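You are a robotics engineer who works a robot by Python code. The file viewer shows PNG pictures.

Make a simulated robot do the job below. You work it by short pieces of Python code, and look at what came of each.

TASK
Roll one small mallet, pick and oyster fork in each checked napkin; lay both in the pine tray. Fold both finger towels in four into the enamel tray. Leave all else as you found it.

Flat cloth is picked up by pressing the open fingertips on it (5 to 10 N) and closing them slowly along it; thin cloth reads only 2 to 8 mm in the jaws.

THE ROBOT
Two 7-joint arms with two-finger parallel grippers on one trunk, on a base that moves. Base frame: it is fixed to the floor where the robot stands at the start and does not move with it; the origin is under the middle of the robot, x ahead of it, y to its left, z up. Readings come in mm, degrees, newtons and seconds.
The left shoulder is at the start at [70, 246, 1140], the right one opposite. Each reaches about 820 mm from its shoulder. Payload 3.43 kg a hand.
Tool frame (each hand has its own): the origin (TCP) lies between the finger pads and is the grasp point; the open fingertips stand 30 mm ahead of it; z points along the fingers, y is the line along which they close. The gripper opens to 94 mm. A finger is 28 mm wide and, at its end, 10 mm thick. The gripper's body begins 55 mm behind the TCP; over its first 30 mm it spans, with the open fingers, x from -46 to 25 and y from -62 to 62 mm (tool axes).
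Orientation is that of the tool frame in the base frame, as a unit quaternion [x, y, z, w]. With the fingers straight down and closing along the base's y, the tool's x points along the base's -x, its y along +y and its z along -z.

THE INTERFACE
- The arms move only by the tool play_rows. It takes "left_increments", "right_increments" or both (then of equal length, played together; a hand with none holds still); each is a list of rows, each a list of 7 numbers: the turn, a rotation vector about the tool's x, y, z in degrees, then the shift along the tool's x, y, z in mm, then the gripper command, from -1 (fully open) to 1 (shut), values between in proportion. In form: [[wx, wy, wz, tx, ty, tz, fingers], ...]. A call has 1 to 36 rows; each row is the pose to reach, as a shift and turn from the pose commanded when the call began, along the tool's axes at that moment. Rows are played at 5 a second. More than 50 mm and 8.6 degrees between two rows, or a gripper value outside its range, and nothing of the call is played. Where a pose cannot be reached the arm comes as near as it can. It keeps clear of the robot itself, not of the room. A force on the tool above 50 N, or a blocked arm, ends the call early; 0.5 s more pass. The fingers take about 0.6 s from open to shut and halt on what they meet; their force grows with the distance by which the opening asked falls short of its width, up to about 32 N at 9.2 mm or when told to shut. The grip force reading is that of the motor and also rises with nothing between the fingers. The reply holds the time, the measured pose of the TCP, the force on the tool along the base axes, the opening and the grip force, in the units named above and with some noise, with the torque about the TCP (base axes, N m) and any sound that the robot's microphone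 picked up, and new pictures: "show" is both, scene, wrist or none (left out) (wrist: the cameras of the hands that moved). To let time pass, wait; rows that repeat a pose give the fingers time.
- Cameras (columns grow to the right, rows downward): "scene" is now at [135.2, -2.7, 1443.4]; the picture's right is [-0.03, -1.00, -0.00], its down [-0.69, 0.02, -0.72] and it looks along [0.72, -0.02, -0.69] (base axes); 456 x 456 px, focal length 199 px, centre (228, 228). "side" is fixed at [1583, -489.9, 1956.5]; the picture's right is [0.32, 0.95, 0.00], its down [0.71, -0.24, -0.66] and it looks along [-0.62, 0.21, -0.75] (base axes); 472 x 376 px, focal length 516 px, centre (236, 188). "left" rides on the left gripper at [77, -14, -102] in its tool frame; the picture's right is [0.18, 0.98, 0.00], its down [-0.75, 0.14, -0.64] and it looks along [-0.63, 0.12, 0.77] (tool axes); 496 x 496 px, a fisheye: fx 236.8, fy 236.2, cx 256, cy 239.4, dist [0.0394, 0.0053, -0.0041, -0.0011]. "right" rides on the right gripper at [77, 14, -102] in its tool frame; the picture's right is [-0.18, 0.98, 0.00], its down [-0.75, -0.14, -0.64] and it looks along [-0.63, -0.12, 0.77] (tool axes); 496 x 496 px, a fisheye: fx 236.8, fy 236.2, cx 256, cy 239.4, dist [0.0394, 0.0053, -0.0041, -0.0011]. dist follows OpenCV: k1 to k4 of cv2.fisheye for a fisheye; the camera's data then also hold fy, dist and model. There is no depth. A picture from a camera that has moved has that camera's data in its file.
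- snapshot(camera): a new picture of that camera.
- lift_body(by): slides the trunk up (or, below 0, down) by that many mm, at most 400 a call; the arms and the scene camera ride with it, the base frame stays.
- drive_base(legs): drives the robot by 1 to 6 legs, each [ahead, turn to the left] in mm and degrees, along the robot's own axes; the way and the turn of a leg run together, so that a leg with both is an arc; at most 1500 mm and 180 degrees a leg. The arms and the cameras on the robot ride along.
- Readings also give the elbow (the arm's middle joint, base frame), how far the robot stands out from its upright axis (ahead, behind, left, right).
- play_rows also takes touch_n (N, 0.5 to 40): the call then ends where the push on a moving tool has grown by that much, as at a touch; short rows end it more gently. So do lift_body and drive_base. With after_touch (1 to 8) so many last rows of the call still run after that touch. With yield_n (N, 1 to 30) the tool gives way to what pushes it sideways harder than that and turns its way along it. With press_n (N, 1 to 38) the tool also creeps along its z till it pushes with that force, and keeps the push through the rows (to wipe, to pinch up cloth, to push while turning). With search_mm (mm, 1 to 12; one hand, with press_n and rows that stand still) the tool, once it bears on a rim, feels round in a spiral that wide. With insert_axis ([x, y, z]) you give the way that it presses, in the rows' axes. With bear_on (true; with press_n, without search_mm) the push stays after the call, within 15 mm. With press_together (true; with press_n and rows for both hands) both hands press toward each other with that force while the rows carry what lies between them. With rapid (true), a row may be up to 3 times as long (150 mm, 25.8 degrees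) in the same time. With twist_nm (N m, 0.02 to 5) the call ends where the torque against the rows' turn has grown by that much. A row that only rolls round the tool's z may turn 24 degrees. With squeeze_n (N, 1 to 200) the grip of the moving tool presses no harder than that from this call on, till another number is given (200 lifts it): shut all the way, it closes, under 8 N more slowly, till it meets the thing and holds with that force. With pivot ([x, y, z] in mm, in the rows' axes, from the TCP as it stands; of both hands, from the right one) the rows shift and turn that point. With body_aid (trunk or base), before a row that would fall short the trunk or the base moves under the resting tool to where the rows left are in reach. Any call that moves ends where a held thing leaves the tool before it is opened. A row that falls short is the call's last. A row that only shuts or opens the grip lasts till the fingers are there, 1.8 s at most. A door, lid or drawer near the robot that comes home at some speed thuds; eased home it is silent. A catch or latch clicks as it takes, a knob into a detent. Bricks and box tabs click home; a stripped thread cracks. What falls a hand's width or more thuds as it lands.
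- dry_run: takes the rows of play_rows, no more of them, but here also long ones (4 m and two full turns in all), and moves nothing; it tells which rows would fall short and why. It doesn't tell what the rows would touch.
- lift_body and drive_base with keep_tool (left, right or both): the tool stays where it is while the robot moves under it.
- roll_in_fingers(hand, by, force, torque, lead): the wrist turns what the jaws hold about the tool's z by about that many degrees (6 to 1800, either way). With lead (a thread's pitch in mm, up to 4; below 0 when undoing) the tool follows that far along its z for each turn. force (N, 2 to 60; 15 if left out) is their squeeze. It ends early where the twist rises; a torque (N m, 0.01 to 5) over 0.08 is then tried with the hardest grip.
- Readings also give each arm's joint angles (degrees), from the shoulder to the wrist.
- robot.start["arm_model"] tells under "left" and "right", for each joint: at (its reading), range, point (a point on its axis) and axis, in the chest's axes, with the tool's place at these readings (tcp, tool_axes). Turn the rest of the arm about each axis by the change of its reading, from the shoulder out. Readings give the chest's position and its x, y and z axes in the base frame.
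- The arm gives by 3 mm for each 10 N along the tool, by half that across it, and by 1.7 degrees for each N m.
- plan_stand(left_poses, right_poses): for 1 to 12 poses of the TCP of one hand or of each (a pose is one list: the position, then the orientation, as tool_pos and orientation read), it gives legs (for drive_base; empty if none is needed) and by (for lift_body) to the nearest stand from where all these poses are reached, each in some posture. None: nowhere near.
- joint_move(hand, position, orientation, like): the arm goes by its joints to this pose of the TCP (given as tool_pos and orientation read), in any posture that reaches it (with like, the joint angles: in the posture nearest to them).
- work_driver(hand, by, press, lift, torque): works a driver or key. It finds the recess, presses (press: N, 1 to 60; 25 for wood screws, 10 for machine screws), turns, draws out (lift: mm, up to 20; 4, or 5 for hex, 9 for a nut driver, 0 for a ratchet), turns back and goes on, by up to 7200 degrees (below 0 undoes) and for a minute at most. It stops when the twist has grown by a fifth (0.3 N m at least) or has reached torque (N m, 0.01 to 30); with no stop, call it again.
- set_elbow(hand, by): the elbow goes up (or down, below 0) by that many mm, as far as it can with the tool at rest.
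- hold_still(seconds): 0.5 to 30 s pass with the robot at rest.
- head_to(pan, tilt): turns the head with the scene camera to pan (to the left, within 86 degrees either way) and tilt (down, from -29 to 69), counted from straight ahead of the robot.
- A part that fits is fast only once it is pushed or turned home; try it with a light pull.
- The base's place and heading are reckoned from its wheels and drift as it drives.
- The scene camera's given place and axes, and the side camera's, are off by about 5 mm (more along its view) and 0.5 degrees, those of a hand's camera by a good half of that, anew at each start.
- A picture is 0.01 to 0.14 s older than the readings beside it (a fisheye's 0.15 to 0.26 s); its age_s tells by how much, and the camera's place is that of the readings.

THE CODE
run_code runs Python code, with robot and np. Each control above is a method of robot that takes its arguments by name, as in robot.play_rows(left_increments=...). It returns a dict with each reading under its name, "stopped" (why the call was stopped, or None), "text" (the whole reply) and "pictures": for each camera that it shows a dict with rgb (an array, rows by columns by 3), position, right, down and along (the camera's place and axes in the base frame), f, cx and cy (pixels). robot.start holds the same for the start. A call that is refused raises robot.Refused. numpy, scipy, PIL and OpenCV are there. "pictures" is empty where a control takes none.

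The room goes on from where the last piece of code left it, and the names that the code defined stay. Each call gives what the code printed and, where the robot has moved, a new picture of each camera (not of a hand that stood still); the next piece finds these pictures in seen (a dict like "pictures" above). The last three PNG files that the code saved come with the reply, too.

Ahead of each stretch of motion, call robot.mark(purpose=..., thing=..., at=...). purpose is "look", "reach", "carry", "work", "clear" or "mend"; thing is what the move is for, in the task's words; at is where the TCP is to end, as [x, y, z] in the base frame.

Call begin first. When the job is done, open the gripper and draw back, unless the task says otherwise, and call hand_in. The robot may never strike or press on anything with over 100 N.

Request:
begin()

```text
The code runs in /workdir/runs/start0.
t: 0.0
left_tool_pos: [550.1, 204.2, 1062.9]
left_orientation: [0.0, 1.0, 0.0, 0.0]
left_contact_force: [0.0, 0.0, 0.0]
left_moment: [0.0, 0.0, 0.0]
left_grip_width: 94.1
left_grip_force: 0.0
left_joint angles: [149.8, 2.0, 8.6, 86.9, 14.2, -74.9, 30.4]
left_elbow: [241.0, 252.0, 1376.0]
right_tool_pos: [382.0, -601.5, 1030.7]
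right_orientation: [0.0, 1.0, 0.0, -0.001]
right_contact_force: [0.0, 0.0, 0.0]
right_moment: [0.0, 0.0, 0.0]
right_grip_width: 94.1
right_grip_force: 0.0
right_joint angles: [145.1, 11.7, -54.9, 91.3, 45.1, -71.9, -45.5]
right_elbow: [243.0, -329.0, 1359.0]
trunk travel left (down, up): [-720.0, 120.0]
robot x, y, heading: [-3.0, -1.4, -0.1]
stands out: [610.0, 270.0, 310.0, 660.0]
chest position: [0.2, -0.1, 1140.3]
chest axes: [[1.0, 0.0, -0.0001], [0.0, 1.0, 0.0001], [0.0001, -0.0001, 1.0]]
head pan, tilt: [-1.7, 43.6]
at 0 s; pictures: scene, right, left, side
```

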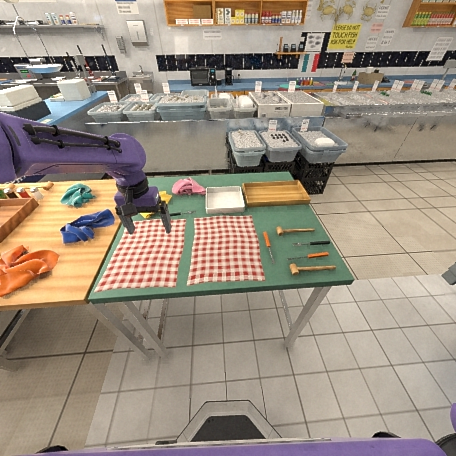

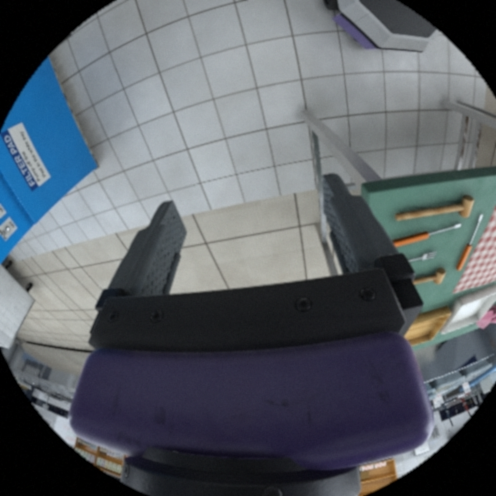

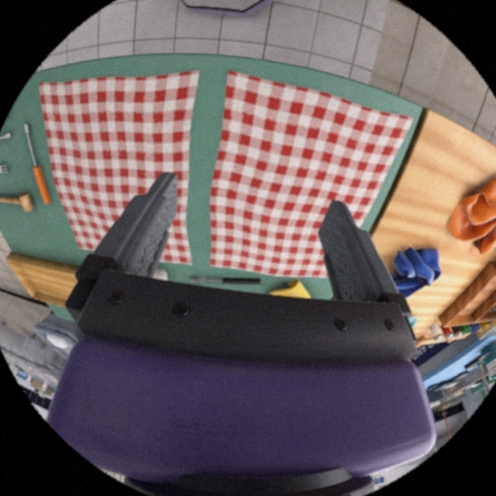

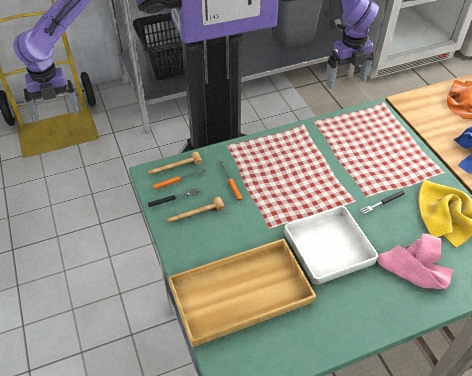

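```python
import numpy as np, cv2
from PIL import Image
print(robot.start.keys())
P=robot.start['pictures']
for k,v in P.items():
    print(k,{a:(b if a!='rgb' else b.shape) for a,b in v.items()})
def zoom(pic,box,s,name):
    im=pic['rgb'] if isinstance(pic,dict) else pic
    x0,y0,x1,y1=box
    c=cv2.resize(np.ascontiguousarray(im[y0:y1,x0:x1]),None,fx=s,fy=s,interpolation=cv2.INTER_CUBIC)
    Image.fromarray(c).save(name)
zoom(P['side'],(110,70,472,376),3.5,'a.png')
zoom(P['scene'],(70,150,370,320),4.5,'b.png')
print(robot.start['arm_model'])
```

```text
dict_keys(['stopped', 'text', 't', 'left_tool_pos', 'left_orientation', 'left_contact_force', 'left_moment', 'left_grip_width', 'left_grip_force', 'left_joint angles', 'left_elbow', 'right_tool_pos', 'right_orientation', 'right_contact_force', 'right_moment', 'right_grip_width', 'right_grip_force', 'right_joint angles', 'right_elbow', 'trunk travel left (down, up)', 'robot x, y, heading', 'stands out', 'chest position', 'chest axes', 'head pan, tilt', 'pictures', 'arm_model'])
scene {'position': array([ 135.2,   -2.7, 1443.4]), 'right': array([-2.940e-02, -9.996e-01, -1.000e-04]), 'down': array([-0.6892,  0.0203, -0.7243]), 'along': array([ 0.724 , -0.0212, -0.6895]), 'f': 198.7, 'cx': 228.0, 'cy': 228.0, 'age_s': 0.11, 'rgb': (456, 456, 3)}
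right {'position': array([ 304.6, -586.9, 1132.4]), 'right': array([ 0.1834,  0.983 , -0.0013]), 'down': array([ 0.7552, -0.1401,  0.6404]), 'along': array([ 0.6294, -0.1185, -0.7681]), 'f': 236.8, 'cx': 256.0, 'cy': 239.4, 'fy': 236.2, 'dist': array([ 0.0394,  0.0053, -0.0041, -0.0011]), 'model': 'fisheye', 'age_s': 0.173, 'rgb': (496, 496, 3)}
left {'position': array([ 473.1,  188.9, 1164.6]), 'right': array([-0.1842,  0.9829,  0.    ]), 'down': array([0.7544, 0.1415, 0.6409]), 'along': array([ 0.63  ,  0.1181, -0.7675]), 'f': 236.8, 'cx': 256.0, 'cy': 239.4, 'fy': 236.2, 'dist': array([ 0.0394,  0.0053, -0.0041, -0.0011]), 'model': 'fisheye', 'age_s': 0.219, 'rgb': (496, 496, 3)}
side {'position': array([1583. , -489.9, 1956.5]), 'right': array([0.3237, 0.9461, 0.    ]), 'down': array([ 0.7136, -0.2442, -0.6566]), 'along': array([-0.6212,  0.2126, -0.7542]), 'f': 516.5, 'cx': 236.0, 'cy': 188.0, 'age_s': 0.104, 'rgb': (376, 472, 3)}
{'left': {'at': [149.77, 2.03, 8.57, 86.87, 14.22, -74.92, 30.4], 'range': [[-66.0, 170.0], [-23.0, 147.0], [-147.0, 147.0], [2.0, 144.0], [-164.0, 164.0], [-164.0, 164.0], [-172.0, 172.0]], 'point': [[69.8, 177.2, 0.1], [69.8, 246.4, 0.0], [113.5, 249.5, 75.1], [240.9, 252.3, 235.4], [349.0, 237.9, 214.1], [549.8, 204.5, 112.8], [549.8, 204.5, 57.8]], 'axis': [[0.0, -1.0, 0.0001], [-0.8641, 0.0001, 0.5034], [-0.5031, -0.0355, -0.8635], [0.1111, 0.9882, -0.1053], [-0.8832, 0.1468, 0.4454], [-0.4382, -0.7468, 0.5003], [0.0001, 0.0001, 1.0]], 'slides': [False, False, False, False, False, False, False], 'tcp': [549.8, 204.4, -77.2], 'tool_axes': [[-1.0, 0.0, 0.0001], [0.0, 1.0, -0.0001], [-0.0001, -0.0001, -1.0]]}, 'right': {'at': [145.1, 11.65, -54.88, 91.34, 45.06, -71.9, -45.49], 'range': [[-66.0, 170.0], [-23.0, 147.0], [-147.0, 147.0], [2.0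, 144.0], [-164.0, 164.0], [-164.0, 164.0], [-172.0, 172.0]], 'point': [[69.8, -176.9, 0.1], [69.8, -246.1, 0.1], [118.5, -263.7, 69.9], [243.3, -328.3, 218.9], [299.1, -420.1, 190.7], [381.9, -601.2, 80.8], [381.9, -601.2, 25.8]], 'axis': [[0.0, -1.0, 0.0001], [0.8202, -0.0001, -0.5721], [0.5603, -0.2019, 0.8033], [0.7374, 0.5634, -0.3727], [0.3641, -0.7962, -0.4832], [-0.6176, -0.6077, -0.4992], [-0.0011, -0.0004, -1.0]], 'slides': [False, False, False, False, False, False, False], 'tcp': [381.7, -601.3, -109.2], 'tool_axes': [[-1.0, -0.0007, 0.0011], [-0.0007, 1.0, -0.0004], [-0.0011, -0.0004, -1.0]]}}
at 0 s; pictures: a.png, b.png
```

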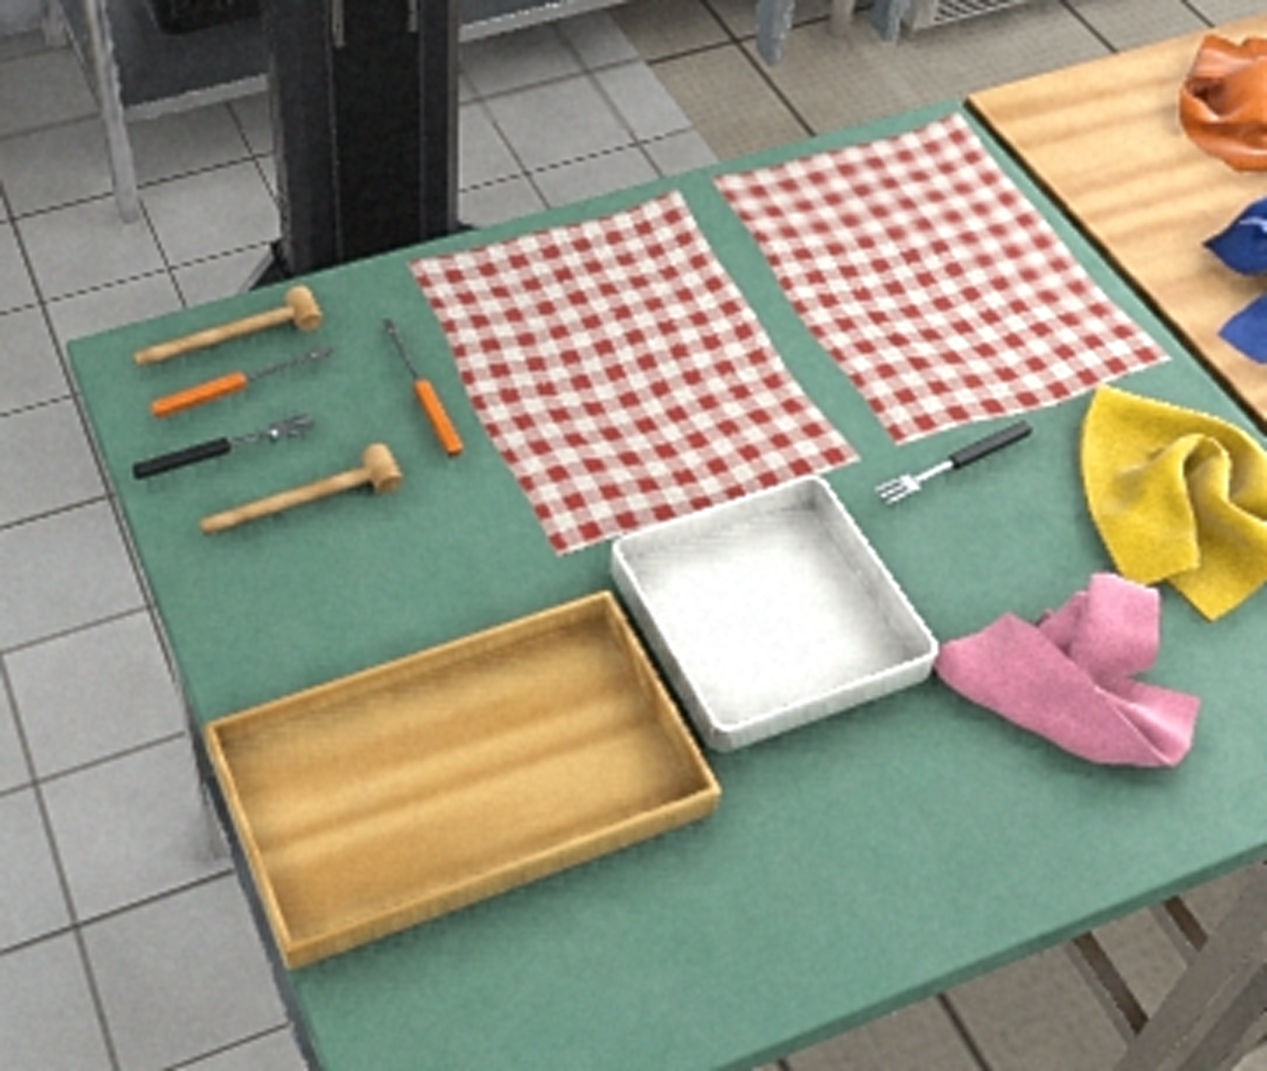

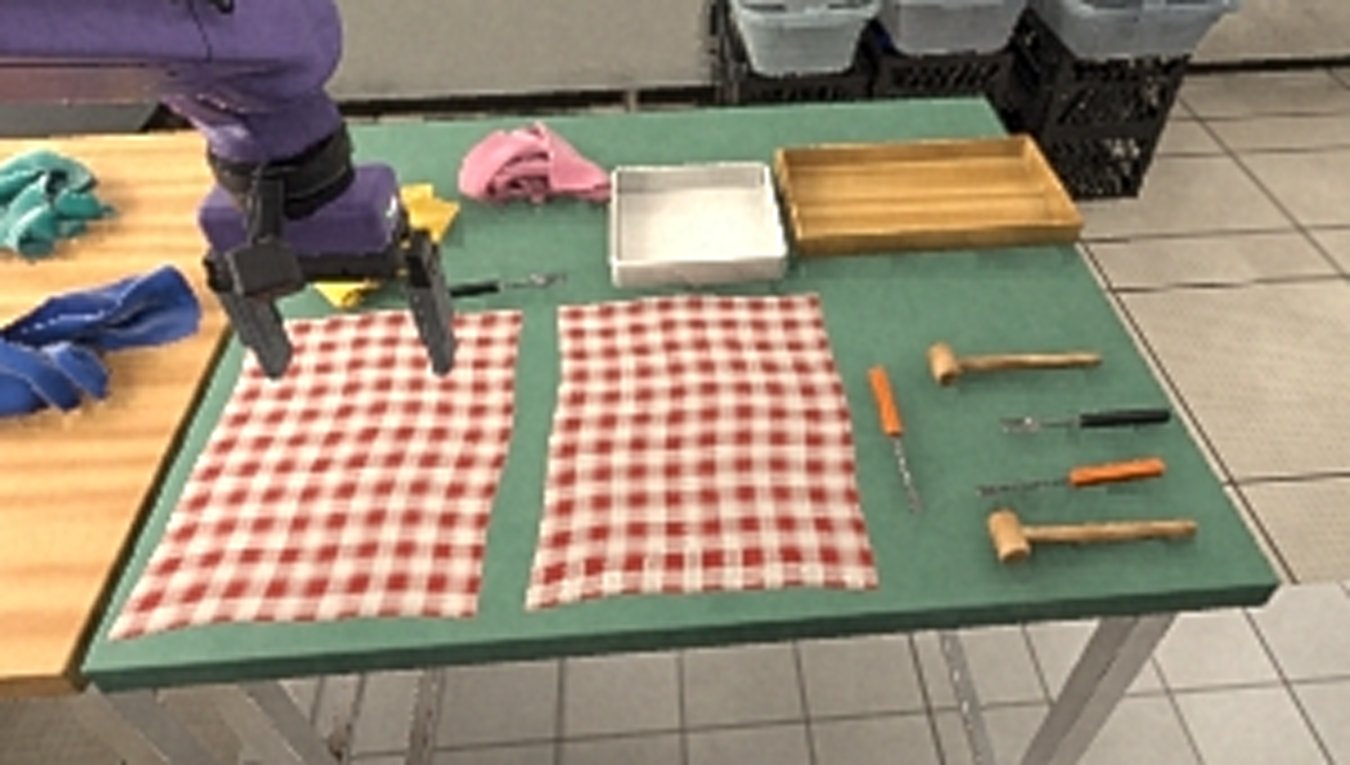

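```python
def ray(pic,u,v):
    f=pic['f'];fy=pic.get('fy',f)
    x=(u-pic['cx'])/f;y=(v-pic['cy'])/fy
    if pic.get('model')=='fisheye':
        td=np.hypot(x,y);k=pic['dist'];t=td
        for _ in range(20):
            t=td/(1+k[0]*t**2+k[1]*t**4+k[2]*t**6+k[3]*t**8)
        s=np.sin(t)/max(td,1e-9);d=np.array([x*s,y*s,np.cos(t)])
    else: d=np.array([x,y,1.])
    w=d[0]*pic['right']+d[1]*pic['down']+d[2]*pic['along']
    return np.array(pic['position'],float),w/np.linalg.norm(w)
def proj(pic,X):
    X=np.asarray(X,float)-pic['position']
    a=X@pic['right'];b=X@pic['down'];c=X@pic['along']
    f=pic['f'];fy=pic.get('fy',f)
    if pic.get('model')=='fisheye':
        r=np.hypot(a,b);t=np.arctan2(r,c);k=pic['dist']
        td=t*(1+k[0]*t**2+k[1]*t**4+k[2]*t**6+k[3]*t**8)
        s=td/np.maximum(r,1e-9)
        return np.stack([pic['cx']+f*a*s,pic['cy']+fy*b*s],-1)
    return np.stack([pic['cx']+f*a/c,pic['cy']+fy*b/c],-1)
def tri(*obs):
    A=np.zeros((3,3));b=np.zeros(3);rs=[]
    for pic,u,v in obs:
        o,d=ray(pic,u,v);M=np.eye(3)-np.outer(d,d);A+=M;b+=M@o;rs.append((o,M))
    X=np.linalg.solve(A,b)
    return X.round(1),[round(float(np.linalg.norm(M@(X-o))),1) for o,M in rs]
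def onz(pic,u,v,z):
    o,d=ray(pic,u,v);return o+d*(z-o[2])/d[2]
sA=lambda u,v:(P['side'],110+(u+.5)/3.5-.5,70+(v+.5)/3.5-.5)
sB=lambda u,v:(P['scene'],70+(u+.5)/4.5-.5,150+(v+.5)/4.5-.5)
pairs=[((410,263),(878,588)),((680,190),(527,608)),((715,178),(476,614)),((960,113),(108,640)),((558,554),(819,295)),((858,460),(559,306)),((895,443),(522,311)),((68,342),(1279,581))]
for a,b in pairs: print(tri(sA(*a),sB(*b)))
print('trays')
for a,b in [((206,725),(1083,218)),((611,593),(797,232)),((718,793),(776,150)),((290,955),(1030,137))]: print(tri(sA(*a),sB(*b)))
```

```text
(array([ 496.8, -142.9,  848.7]), [4.9, 4.9])
(array([485.9, 119.4, 850.8]), [5.1, 5.1])
(array([481.7, 156. , 851.5]), [5.0, 5.0])
(array([469.3, 416.4, 850.2]), [5.2, 5.2])
(array([ 836.2, -136.7,  852.9]), [4.5, 4.5])
(array([824.8, 125.7, 852.3]), [7.3, 7.3])
(array([818.1, 162.2, 852.1]), [7.3, 7.3])
(array([ 494.7, -447.2,  848.8]), [2.9, 2.9])
trays
(array([ 917.6, -427.9,  886.3]), [4.4, 4.4])
(array([ 902.4, -120.6,  883.6]), [6.7, 6.7])
(array([1073.9, -113. ,  879.4]), [7.4, 7.4])
(array([1092.7, -419.9,  882.9]), [2.6, 2.6])
at 0 s; pictures: none, as the robot has not moved
```

```python
ZT=850.
def ortho(pic,z=None,xr=(420,1280),yr=(-480,520),s=1.3,grid=50,name=None):
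    # picture: up = +x, left = +y
    z=ZT if z is None else z
    H=int((xr[1]-xr[0])*s);W=int((yr[1]-yr[0])*s)
    xs=xr[1]-(np.arange(H)+.5)/s;ys=yr[1]-(np.arange(W)+.5)/s
    X,Y=np.meshgrid(xs,ys,indexing='ij')
    uv=proj(pic,np.stack([X,Y,np.full_like(X,z)],-1)).astype(np.float32)
    im=cv2.remap(np.ascontiguousarray(pic['rgb']),uv[...,0],uv[...,1],cv2.INTER_CUBIC)
    if grid:
        ov=im.copy()
        for x in range(int(np.ceil(xr[0]/grid))*grid,int(xr[1])+1,grid):
            r=int((xr[1]-x)*s);cv2.line(ov,(0,r),(W,r),(0,255,255),1)
        for y in range(int(np.ceil(yr[0]/grid))*grid,int(yr[1])+1,grid):
            c=int((yr[1]-y)*s);cv2.line(ov,(c,0),(c,H),(0,255,255),1)
        im=cv2.addWeighted(im,.72,ov,.28,0)
        for x in range(int(np.ceil(xr[0]/grid))*grid,int(xr[1])+1,grid):
            r=int((xr[1]-x)*s);cv2.putText(im,str(x),(2,r-2),0,.42,(255,255,0),1)
        for y in range(int(np.ceil(yr[0]/grid))*grid,int(yr[1])+1,grid):
            c=int((yr[1]-y)*s);cv2.putText(im,str(y),(c+2,12),0,.42,(255,255,0),1)
    if name: Image.fromarray(im).save(name)
    return im
ortho(P['side'],name='a.png');ortho(P['scene'],name='b.png',yr=(-480,900),s=1.1);ortho(P['left'],name='c.png',xr=(420,1000));
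```

```text
at 0 s; pictures: a.png, b.png, c.png
```

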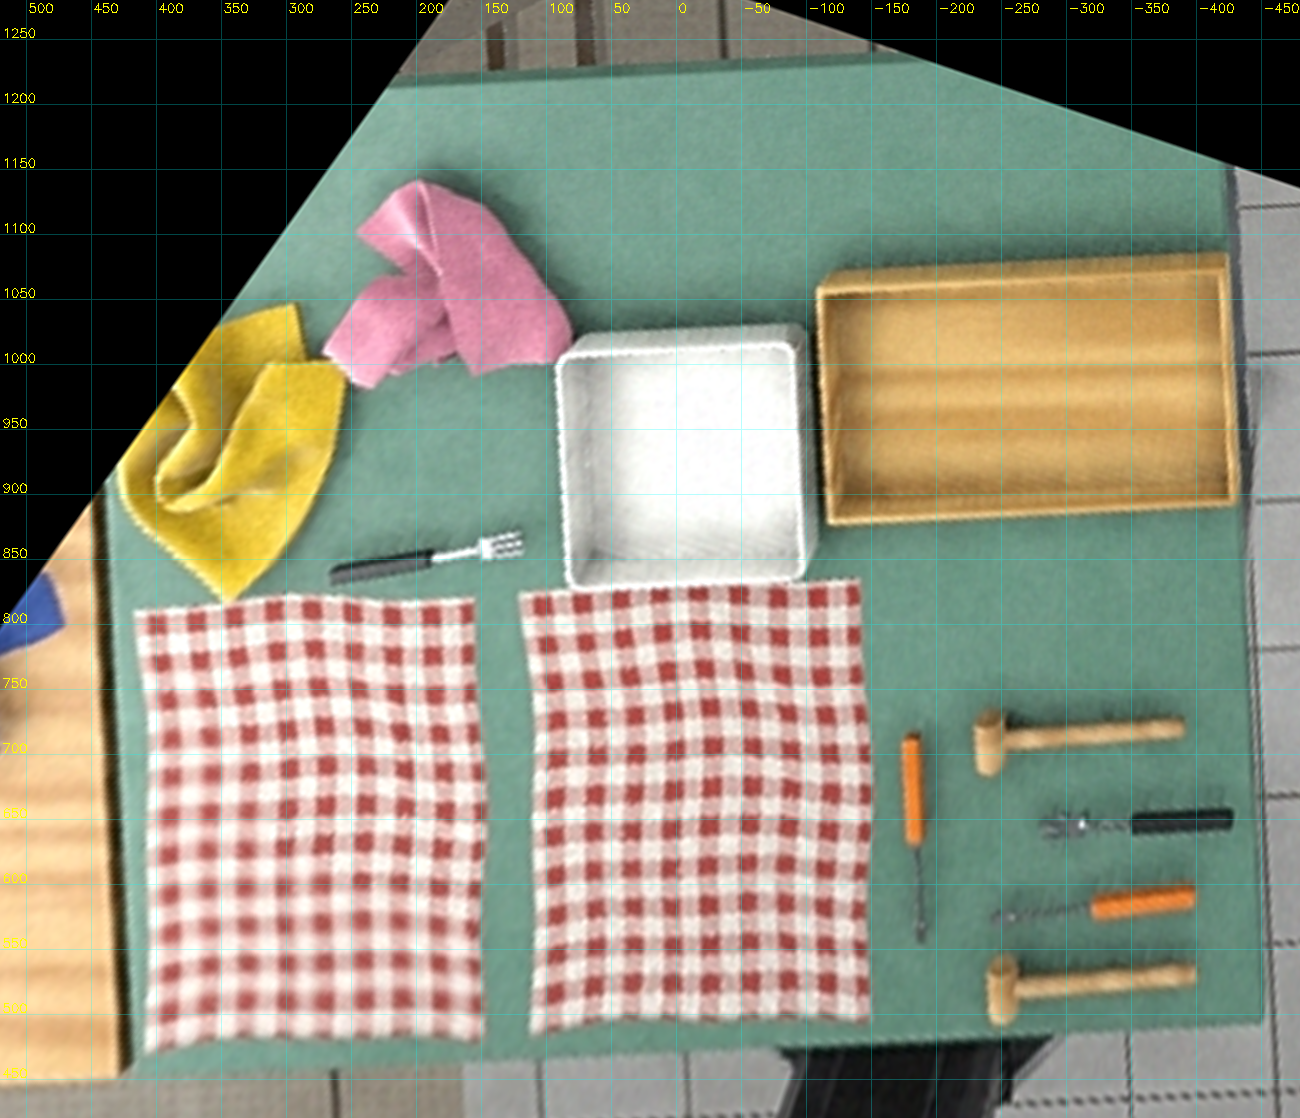

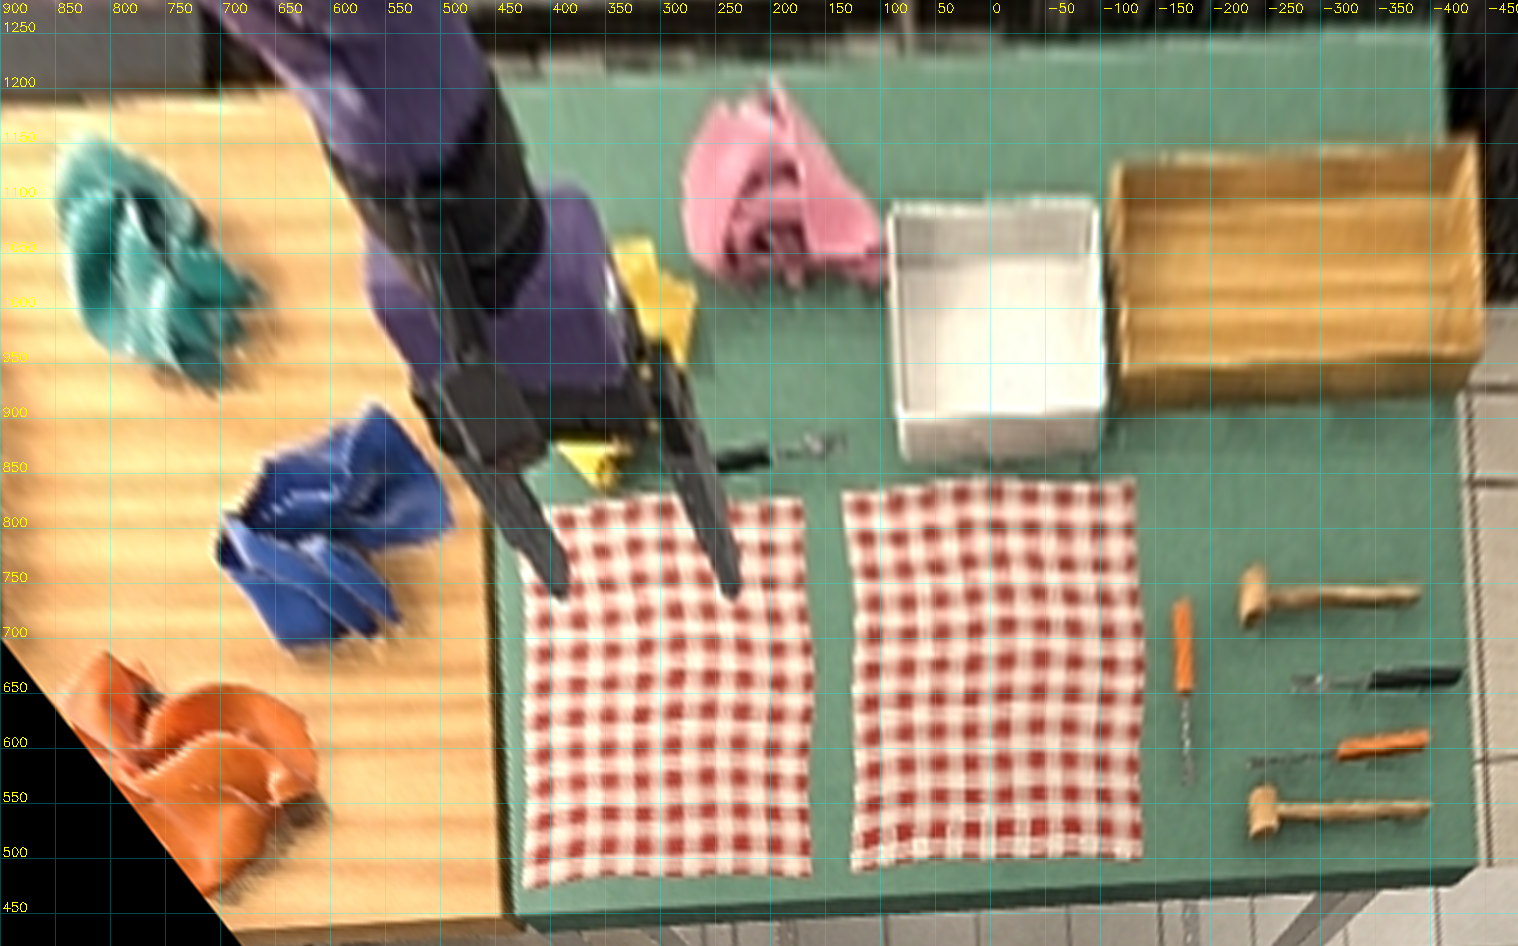

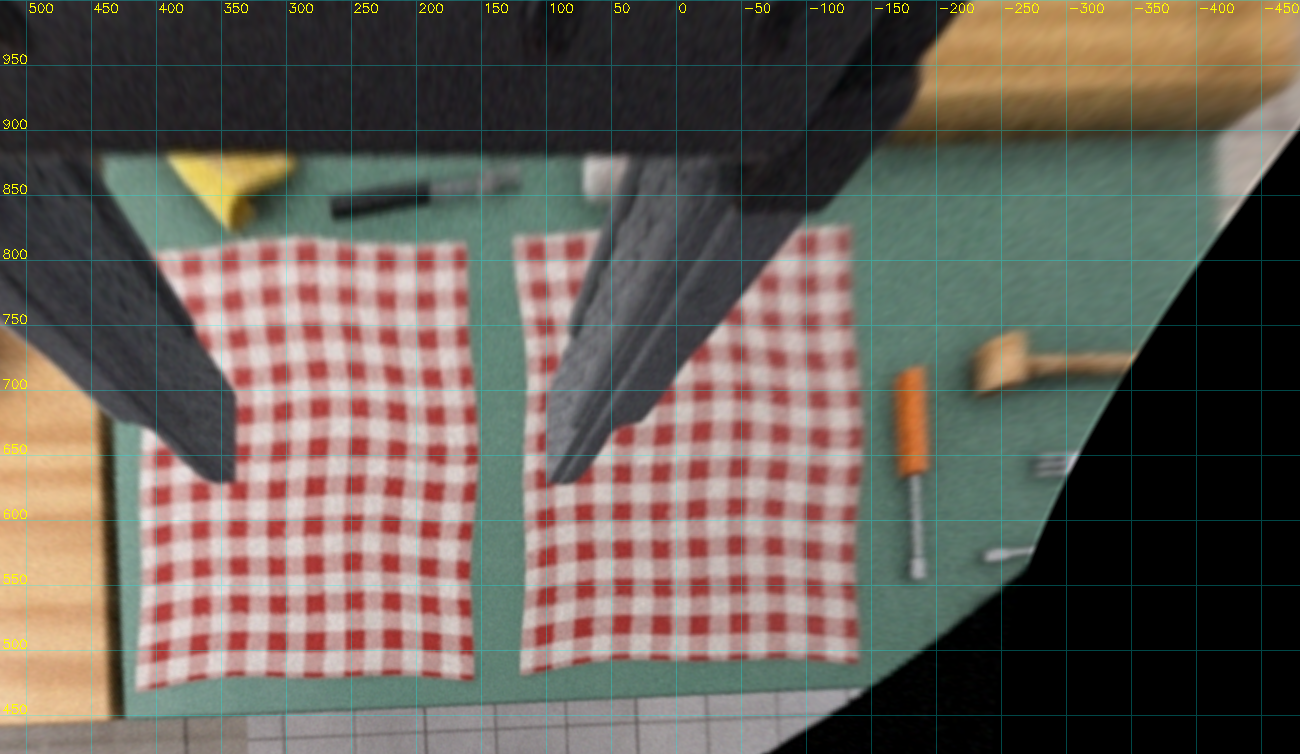

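```python
from scipy.spatial.transform import Rotation as Rot, Slerp
from scipy.optimize import least_squares
AM=robot.start['arm_model']
def fk(hand,q):
    m=AM[hand];R=np.eye(3);t=np.zeros(3);pts=[]
    for i in range(7):
        a=np.array(m['axis'][i]);p=np.array(m['point'][i])
        pts.append(R@p+t)
        Ri=Rot.from_rotvec(a/np.linalg.norm(a)*np.radians(q[i]-m['at'][i])).as_matrix()
        t=R@(p-Ri@p)+t;R=R@Ri
    return R@np.array(m['tcp'])+t,R@np.array(m['tool_axes']).T,np.array(pts)
for h in ('left','right'):
    p,R,pts=fk(h,AM[h]['at']);print(h,p,np.linalg.norm(pts[3]-pts[1]),np.linalg.norm(pts[5]-pts[3]),np.linalg.norm(p-pts[5]))
def avg(cam,n=6):
    ps=[robot.snapshot(camera=cam) for _ in range(n)]
    ps=[p['pictures'][cam] if 'pictures' in p else p for p in ps]
    o=dict(ps[-1]);o['rgb']=np.mean([p['rgb'] for p in ps],0).round().astype(np.uint8);return o
S0={c:avg(c) for c in ('side','scene','left','right')}
for z in (200,300,400): print(z,onz(S0['scene'],206,401,z).round(),onz(S0['scene'],249,401,z).round(),onz(S0['scene'],228,441,z+800).round())
print(tri((S0['scene'],249,401),(S0['left'],182,6)),tri((S0['scene'],206,401),(S0['left'],245,14)))
print('legs',onz(S0['scene'],288,349,0).round(),onz(S0['scene'],164,356,0).round())
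zoom(S0['scene'],(60,270,400,456),4,'a.png');zoom(S0['right'],(280,0,496,370),3.5,'b.png');zoom(S0['side'],(0,0,472,200),3,'c.png')
```

```text
left [549.8 204.4 -77.2] 291.07246520411377 335.76004824874565 190.00002631578766
right [ 381.7 -601.3 -109.2] 291.0885260535015 335.7915722587451 190.00013157890183
200 [255.  98. 200.] [ 249. -106.  200.] [ 131.   -3. 1000.]
300 [245.  90. 300.] [240. -97. 300.] [ 132.   -3. 1100.]
400 [236.  82. 400.] [231. -89. 400.] [ 133.   -3. 1200.]
(array([ 250.8, -108.7,  220.6]), [6.1, 6.1]) (array([256.1, 104.1, 170.3]), [3.9, 3.9])
legs [ 512. -399.    0.] [497. 389.   0.]
at 0 s; pictures: a.png, b.png, c.png
```

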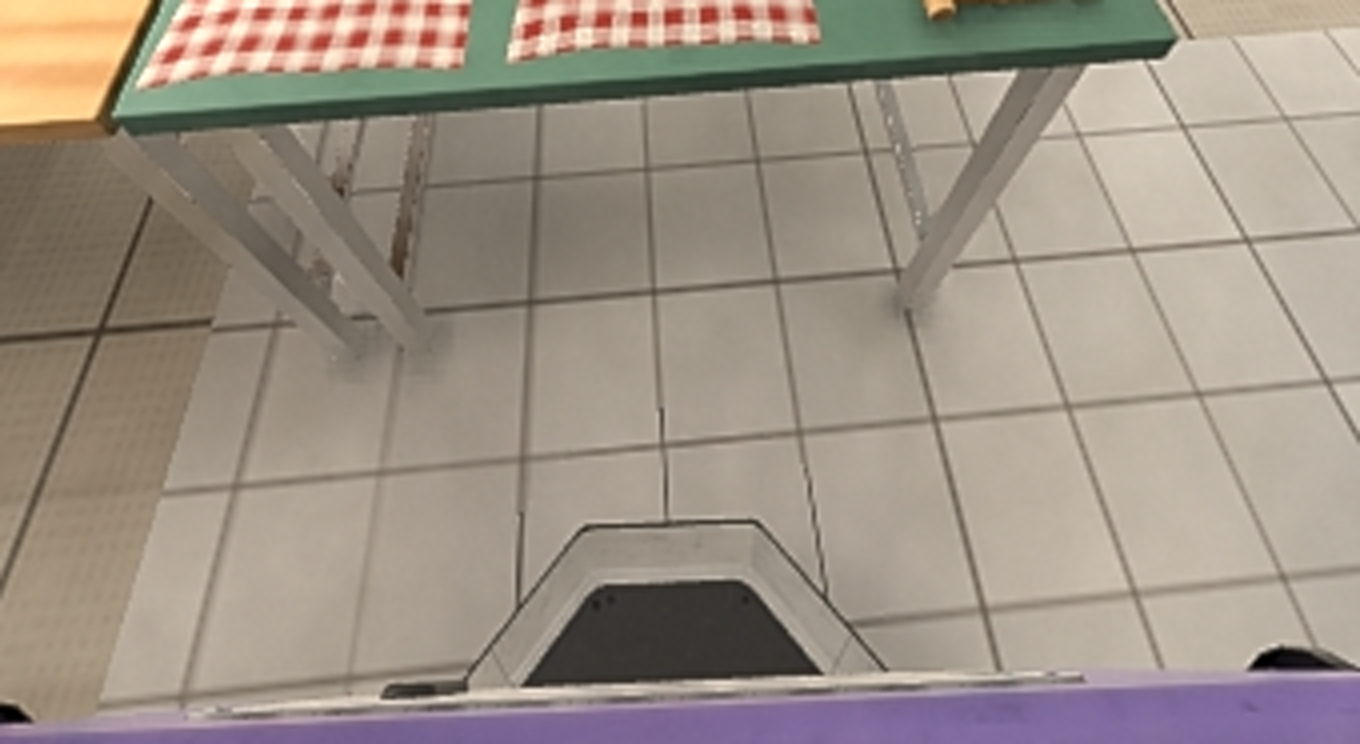

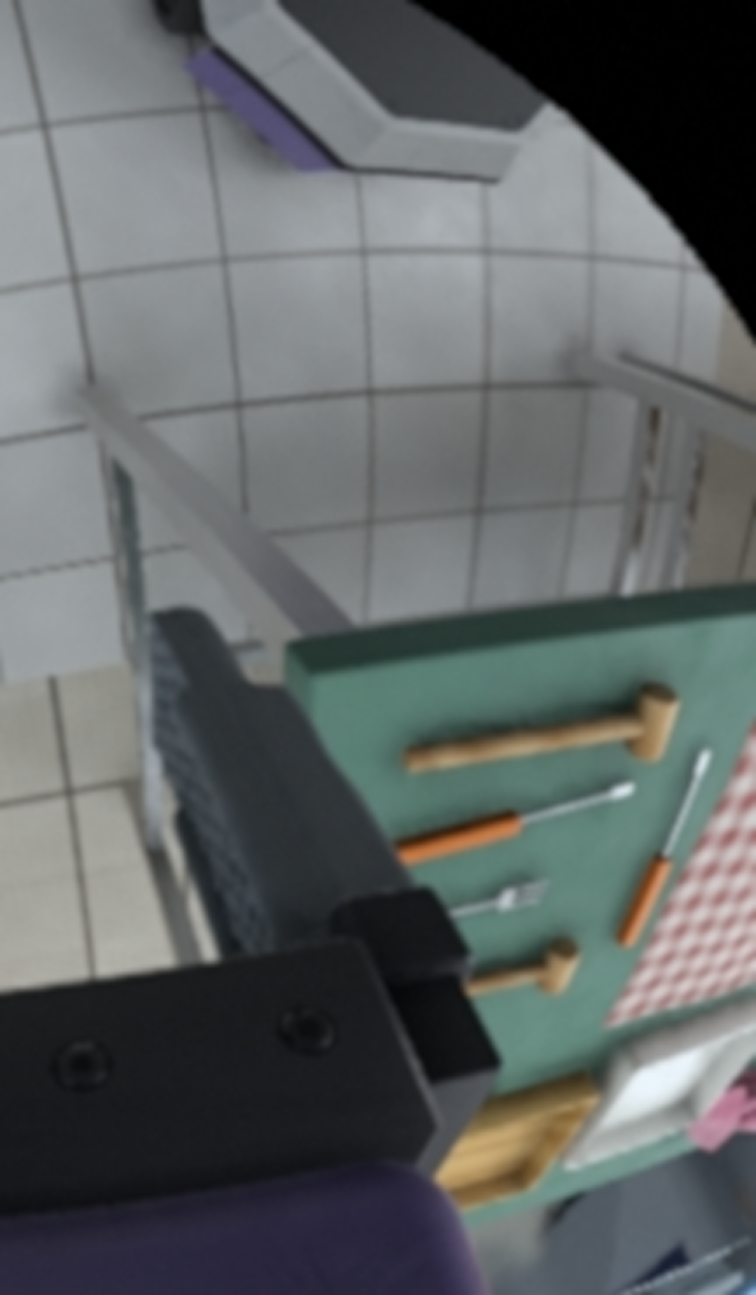

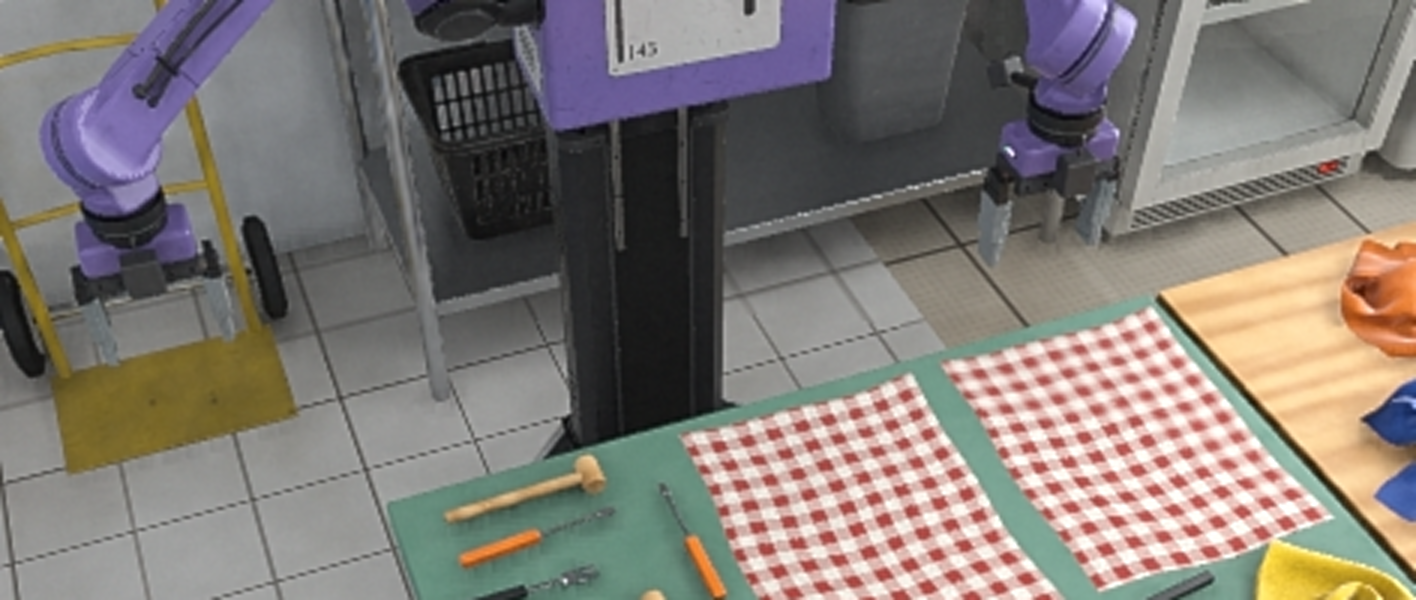

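```python
R0=np.diag([-1.,1,-1])
def ori(yaw=0,ty=0,tx=0):
    # yaw about base z; then ty: fingers lean to +x ; tx: fingers lean to +y
    return Rot.from_euler('x',tx,degrees=True).as_matrix()@Rot.from_euler('y',-ty,degrees=True).as_matrix()@Rot.from_euler('z',yaw,degrees=True).as_matrix()@R0
def pose7(p,R): return [float(v) for v in p]+[float(v) for v in Rot.from_matrix(R).as_quat()]
print('chest bottom',[ (lambda o,d:(o+d*(132-o[0])/d[0]).round())(*ray(S0['side'],u,v)) for u,v in ((187,43),(277,26))])
Lp=[pose7((500,100,880),ori(-90)),pose7((820,100,880),ori(-90)),pose7((845,228,880),ori(-90)),pose7((490,390,880),ori(-90)),pose7((800,390,880),ori(-90))]
Rp=[pose7((522,-300,880),ori(90)),pose7((500,-110,880),ori(90)),pose7((820,-110,880),ori(90)),pose7((600,250,880),ori(90)),pose7((1020,-270,895),ori(90,25))]
print(robot.plan_stand(left_poses=Lp,right_poses=Rp))
def ik(hand,p,R,q0,chest=(0,0,1140),head=0):
    Rz=Rot.from_euler('z',head,degrees=True).as_matrix()
    pc=Rz.T@(np.array(p,float)-chest);Rc=Rz.T@R
    rg=np.array(AM[hand]['range'])
    def f(q):
        a,b,_=fk(hand,q)
        return np.r_[a-pc,200*Rot.from_matrix(b@Rc.T).as_rotvec(),0.01*(q-q0)]
    s=least_squares(f,np.clip(q0,rg[:,0]+3.1,rg[:,1]-3.1),bounds=(rg[:,0]+3,rg[:,1]-3))
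    return s.x,np.linalg.norm(s.fun[:6])
for ch in [(250,0,1140),(250,0,1210)]:
    print(ch)
    for h,L in (('left',Lp),('right',Rp)):
        for p in L:
            q,e=ik(h,p[:3],Rot.from_quat(p[3:]).as_matrix(),np.array(AM[h]['at']),ch);print(h,p[:3],q.round(),round(e,1))
```

```text
chest bottom [array([ 132., -164.,  986.]), array([132., 155., 986.])]
{'stopped': None, 'text': 'legs: None\nby: None', 'legs': None, 'by': None, 'pictures': {}}
(250, 0, 1140)
left [500.0, 100.0, 880.0] [110.  33.  59. 141. -70. -78.  35.] 18.4
left [820.0, 100.0, 880.0] [120.   2.  28.  77. -17. -60. -39.] 0.0
left [845.0, 228.0, 880.0] [119.  16.  23.  76. -19. -61. -52.] 0.0
left [490.0, 390.0, 880.0] [165.  25. -37. 141. -24. -22. -98.] 25.1
left [800.0, 390.0, 880.0] [127.  37.  15.  83. -29. -61. -64.] 0.0
right [522.0, -300.0, 880.0] [164.  55. -10. 141. -63. -58. -28.] 34.5
right [500.0, -110.0, 880.0] [123.  26.  48. 141. -67. -63.  27.] 22.9
right [820.0, -110.0, 880.0] [126. -20.   1.  78.  30. -55. -69.] 0.0
right [600.0, 250.0, 880.0] [  76.  -20.   90.   71.  -72. -103.   33.] 25.1
right [1020.0, -270.0, 895.0] [ 93.  -4. -33.  21.  54. -59. -84.] 0.0
(250, 0, 1210)
left [500.0, 100.0, 880.0] [120.  13.  38. 140. -93. -47.  42.] 0.0
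left [820.0, 100.0, 880.0] [111.  -0.  25.  72. -19. -53. -41.] 0.0
left [845.0, 228.0, 880.0] [110.  14.  22.  71. -21. -55. -54.] 0.0
left [490.0, 390.0, 880.0] [159.  43. -36. 141. -98. -21. -32.] 3.5
left [800.0, 390.0, 880.0] [116.  35.  16.  79. -30. -52. -68.] 0.0
right [522.0, -300.0, 880.0] [137.   8. -11. 141. -45.   3. -60.] 12.3
right [500.0, -110.0, 880.0] [ 142.  -20.   29.  141.   51.    6. -109.] 1.4
right [820.0, -110.0, 880.0] [115. -20.  -1.  73.  27. -49. -70.] 0.0
right [600.0, 250.0, 880.0] [  63.  -20.   90.   67.  -86. -100.   28.] 27.0
right [1020.0, -270.0, 895.0] [ 81.  -1. -38.  11.  57. -54. -83.] 7.8
at 0 s; pictures: scene, side
```

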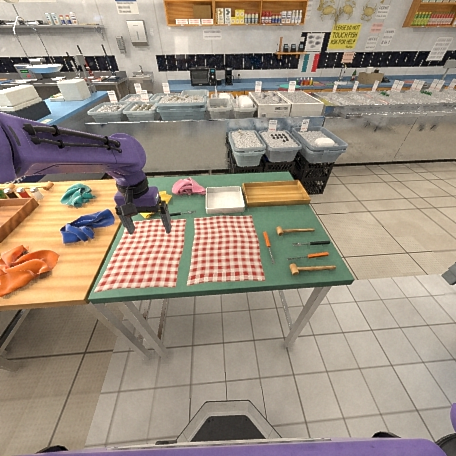

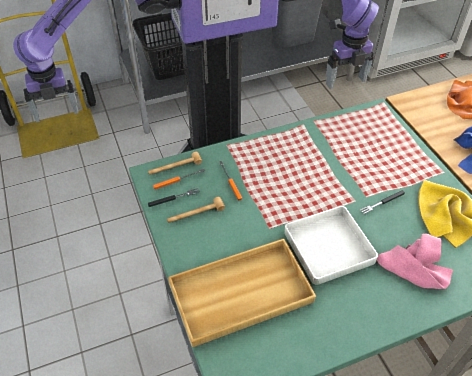

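```python
ST=dict(robot.start)
def upd(r):
    global ST
    for k,v in r.items():
        if k!='pictures': ST[k]=v
    return r
def cur(h): return np.array(ST[h+'_tool_pos'],float),Rot.from_quat(ST[h+'_orientation']).as_matrix()
def g_of(w): return float(np.clip(1-2*w/94.,-1,1))
def row(base,p,R,w):
    p0,Rb=base
    return [float(v) for v in np.r_[np.degrees(Rot.from_matrix(Rb.T@R).as_rotvec()),Rb.T@(np.array(p,float)-p0),g_of(w)]]
def emu(p,R,st):
    Rz=Rot.from_euler('z',st[2],degrees=True).as_matrix()
    return Rz.T@(np.array(p,float)-[st[0],st[1],0]),Rz.T@R
def test(h,L,st=None):
    rows=[]
    for p,R in L:
        if st is not None: p,R=emu(p,R,st)
        rows.append(row(cur(h),p,R,94))
    try: r=robot.dry_run(**{h+'_increments':rows});return r['text']
    except robot.Refused as e: return 'REF '+str(e)
st=(190,112,2)
T={'right':[((522,-300,880),ori(90)),((583,-355,880),ori(90)),((716,-300,880),ori(90)),((670,-182,880),ori(0)),((600,-50,880),ori(90)),((600,260,880),ori(90)),((600,310,880),ori(90)),((505,-98,880),ori(90)),((812,-98,880),ori(90)),((495,200,880),ori(90)),((795,200,880),ori(90)),((505,-98,880),ori(0)),((495,200,880),ori(0))],
'left':[((845,228,880),ori(-90)),((600,330,880),ori(-90)),((500,78,880),ori(-90)),((812,78,880),ori(-90)),((490,376,880),ori(-90)),((795,376,880),ori(-90)),((500,78,880),ori(0)),((490,376,880),ori(0))]}
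for h in T:
    for p,R in T[h]:
        q,e=ik(h,p,R,np.array(AM[h]['at']),(190,112,1140),2)
        print(h,p,q.round(),round(e,1),'|',test(h,[((p[0],p[1],1000),R),(p,R)],st)[:330].replace('\n',' '))
```

```text
right (522, -300, 880) [ 158.   20.  -31.  132.   -8.  -22. -106.] 0.0 | every row is in reach
right (583, -355, 880) [ 151.   25.  -30.  114.   -1.  -33. -109.] 0.0 | every row is in reach
right (716, -300, 880) [ 131.   12.  -19.   90.   22.  -47. -105.] 0.0 | every row is in reach
right (670, -182, 880) [134. -18. -22. 109.  59. -46. -30.] 0.0 | every row is in reach
right (600, -50, 880) [148. -12.   8. 124.  21. -27. -81.] 0.0 | every row is in reach
right (600, 260, 880) [120. -20.  49.  80. -26. -62.   1.] 0.0 | right hand would fall short: row 1, 2 (row 1: the arm would meet the robot's body; short by 397.0 mm and 48.0 degrees; another posture of the arm reaches the last pose; with body_aid the robot looks for a place from which the rows are in reach)
right (600, 310, 880) [101. -20.  65.  66. -44. -82.  14.] 0.0 | right hand would fall short: row 1, 2 (row 1: the arm would meet the robot's body; short by 450.0 mm and 51.0 degrees; another posture of the arm reaches the last pose; with body_aid the robot looks for a place from which the rows are in reach)
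right (505, -98, 880) [150.  24.  11. 141. -56. -35. -18.] 13.6 | right hand would fall short: row 1, 2 (row 1: the arm would meet the robot's body; short by 131.0 mm and 30.0 degrees; the last pose is in reach with the trunk moved by 50.0 mm; with body_aid the robot looks for a place from which the rows are in reach)
right (812, -98, 880) [118. -14. -16.  69.  43. -62. -83.] 0.0 | every row is in reach
right (495, 200, 880) [140. -20.  50. 110. -24. -40.   2.] 0.0 | right hand would fall short: row 1, 2 (row 1: the arm would meet the robot's body; short by 417.0 mm and 53.0 degrees; another posture of the arm reaches the last pose; with body_aid the robot looks for a place from which the rows are in reach)
right (795, 200, 880) [ 86. -20.  74.  19. -48. -98. -19.] 0.8 | right hand would fall short: row 1 (row 1: the arm would meet the robot's body; short by 8.0 mm and 1.0 degrees; another posture of the arm reaches the last pose; with body_aid the robot looks for a place from which the rows are in reach)
right (505, -98, 880) [154. -10.   4. 141.  30. -19.  -9.] 13.6 | right hand would fall short: row 1, 2 (row 1: the arm would meet the robot's body; short by 131.0 mm and 1.0 degrees; the last pose is in reach with the trunk moved by 50.0 mm; with body_aid the robot looks for a place from which the rows are in reach)
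right (495, 200, 880) [140. -20.  50. 110. -24. -40.  92.] 0.0 | right hand would fall short: row 1, 2 (row 1: the arm would meet the robot's body; short by 427.0 mm and 1.0 degrees; another posture of the arm reaches the last pose; with body_aid the robot looks for a place from which the rows are in reach)
left (845, 228, 880) [102.  -8.  21.  35.   3. -80. -49.] 0.0 | every row is in reach
left (600, 330, 880) [140.  24.  19. 122. -46. -43. -30.] 0.0 | every row is in reach
left (500, 78, 880) [142. -16.  48. 116. -27. -37.  -3.] 0.0 | every row is in reach
left (812, 78, 880) [ 83. -20.  86.  16. -59. -99. -25.] 4.3 | left hand would fall short: row 2 (row 2: the arm would meet the robot's body; short by 30.0 mm and 0.0 degrees; the last pose is in reach with the trunk moved by -50.0 mm; with body_aid the robot looks for a place from which the rows are in reach)
left (490, 376, 880) [111.  79.  52. 141. -71. -93.  -3.] 13.3 | left hand would fall short: row 1, 2 (row 1: joint 1, 4 at its end (1 is at the shoulder); short by 9.0 mm and 3.0 degrees; the last pose is in reach with the trunk moved by 50.0 mm; with body_aid the robot looks for a place from which the rows are in reach)
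left (795, 376, 880) [116.  16.  23.  69. -16. -65. -57.] 0.0 | every row is in reach
left (500, 78, 880) [146. -20.  46. 116. -16. -34.  77.] 0.0 | every row is in reach
left (490, 376, 880) [154.   4.  -1. 141.  -7. -18.  11.] 13.4 | left hand would fall short: row 1, 2 (row 1: joint 1, 4 at its end (1 is at the shoulder); short by 9.0 mm and 0.0 degrees; the last pose is in reach with the trunk moved by 50.0 mm; with body_aid the robot looks for a place from which the rows are in reach)
at 0 s; pictures: scene, side
```

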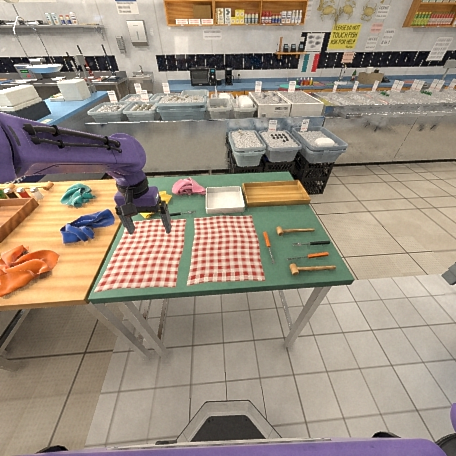

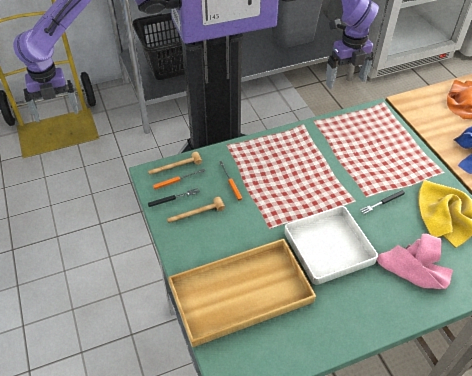

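```python
robot.mark(purpose='reach',thing='picks, oyster forks and small mallets',at=[582,-477,1030])
r=upd(robot.drive_base(legs=[[50,40],[118,0],[50,-38]]))
print(r['text'])
```

```text
t: 5.0
left_tool_pos: [722.1, 339.3, 1062.9]
left_orientation: [-0.023, 1.0, 0.0, 0.0]
left_contact_force: [-0.1, -0.1, -0.7]
left_moment: [0.02, -0.02, 0.01]
left_grip_width: 94.1
left_grip_force: 0.1
left_joint angles: [149.8, 2.0, 8.6, 86.8, 14.2, -74.9, 30.4]
left_elbow: [411.0, 373.0, 1376.0]
right_tool_pos: [589.9, -472.5, 1031.3]
right_orientation: [-0.023, 1.0, 0.0, -0.001]
right_contact_force: [-0.1, -0.2, -0.1]
right_moment: [0.03, -0.03, -0.01]
right_grip_width: 94.1
right_grip_force: 0.1
right_joint angles: [145.2, 11.7, -54.8, 91.4, 44.9, -71.9, -45.4]
right_elbow: [439.0, -207.0, 1359.0]
trunk travel left (down, up): [-720.0, 120.0]
robot x, y, heading: [184.0, 111.1, 2.4]
stands out: [610.0, 270.0, 310.0, 660.0]
chest position: [181.6, 111.0, 1140.3]
chest axes: [[0.999, 0.0445, -0.0001], [-0.0445, 0.999, -0.0005], [0.0, 0.0005, 1.0]]
head pan, tilt: [-1.7, 43.6]
at 5 s; pictures: scene, right, left, side
```

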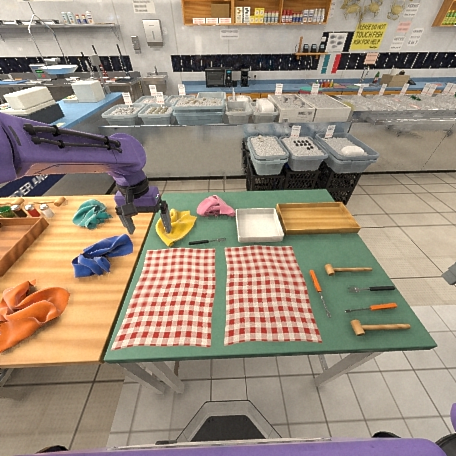

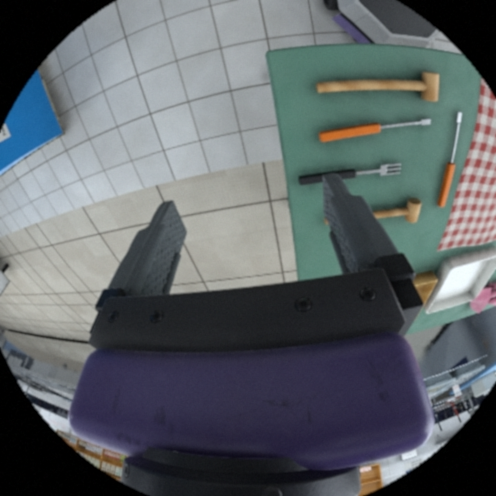

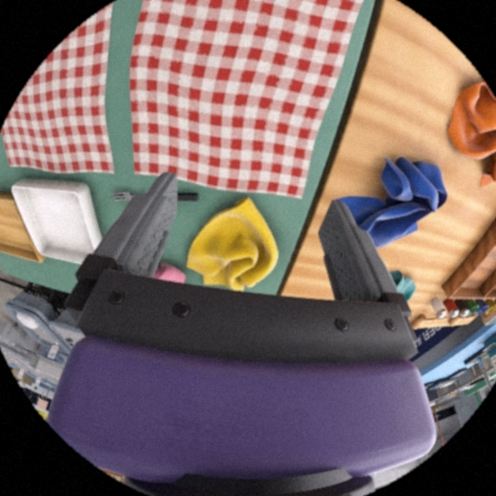

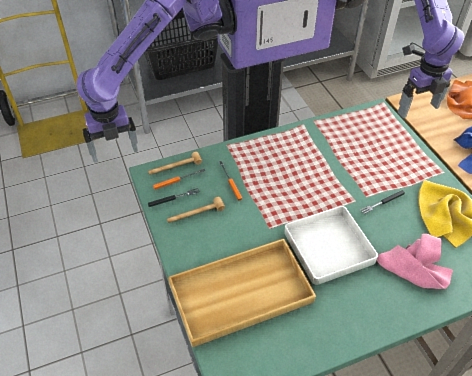

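```python
S1={c:avg(c) for c in ('side','scene','left','right')}
a=ortho(S1['right'],xr=(450,850),yr=(-480,-80),s=2,z=856);b=ortho(S1['scene'],xr=(450,850),yr=(-480,-80),s=2,z=856)
Image.fromarray(np.hstack([a,b])).save('a.png')
ortho(S1['scene'],name='b.png');ortho(S1['left'],name='c.png',xr=(560,1150),yr=(-200,600),s=1.7);
```

```text
at 5 s; pictures: a.png, b.png, c.png
```

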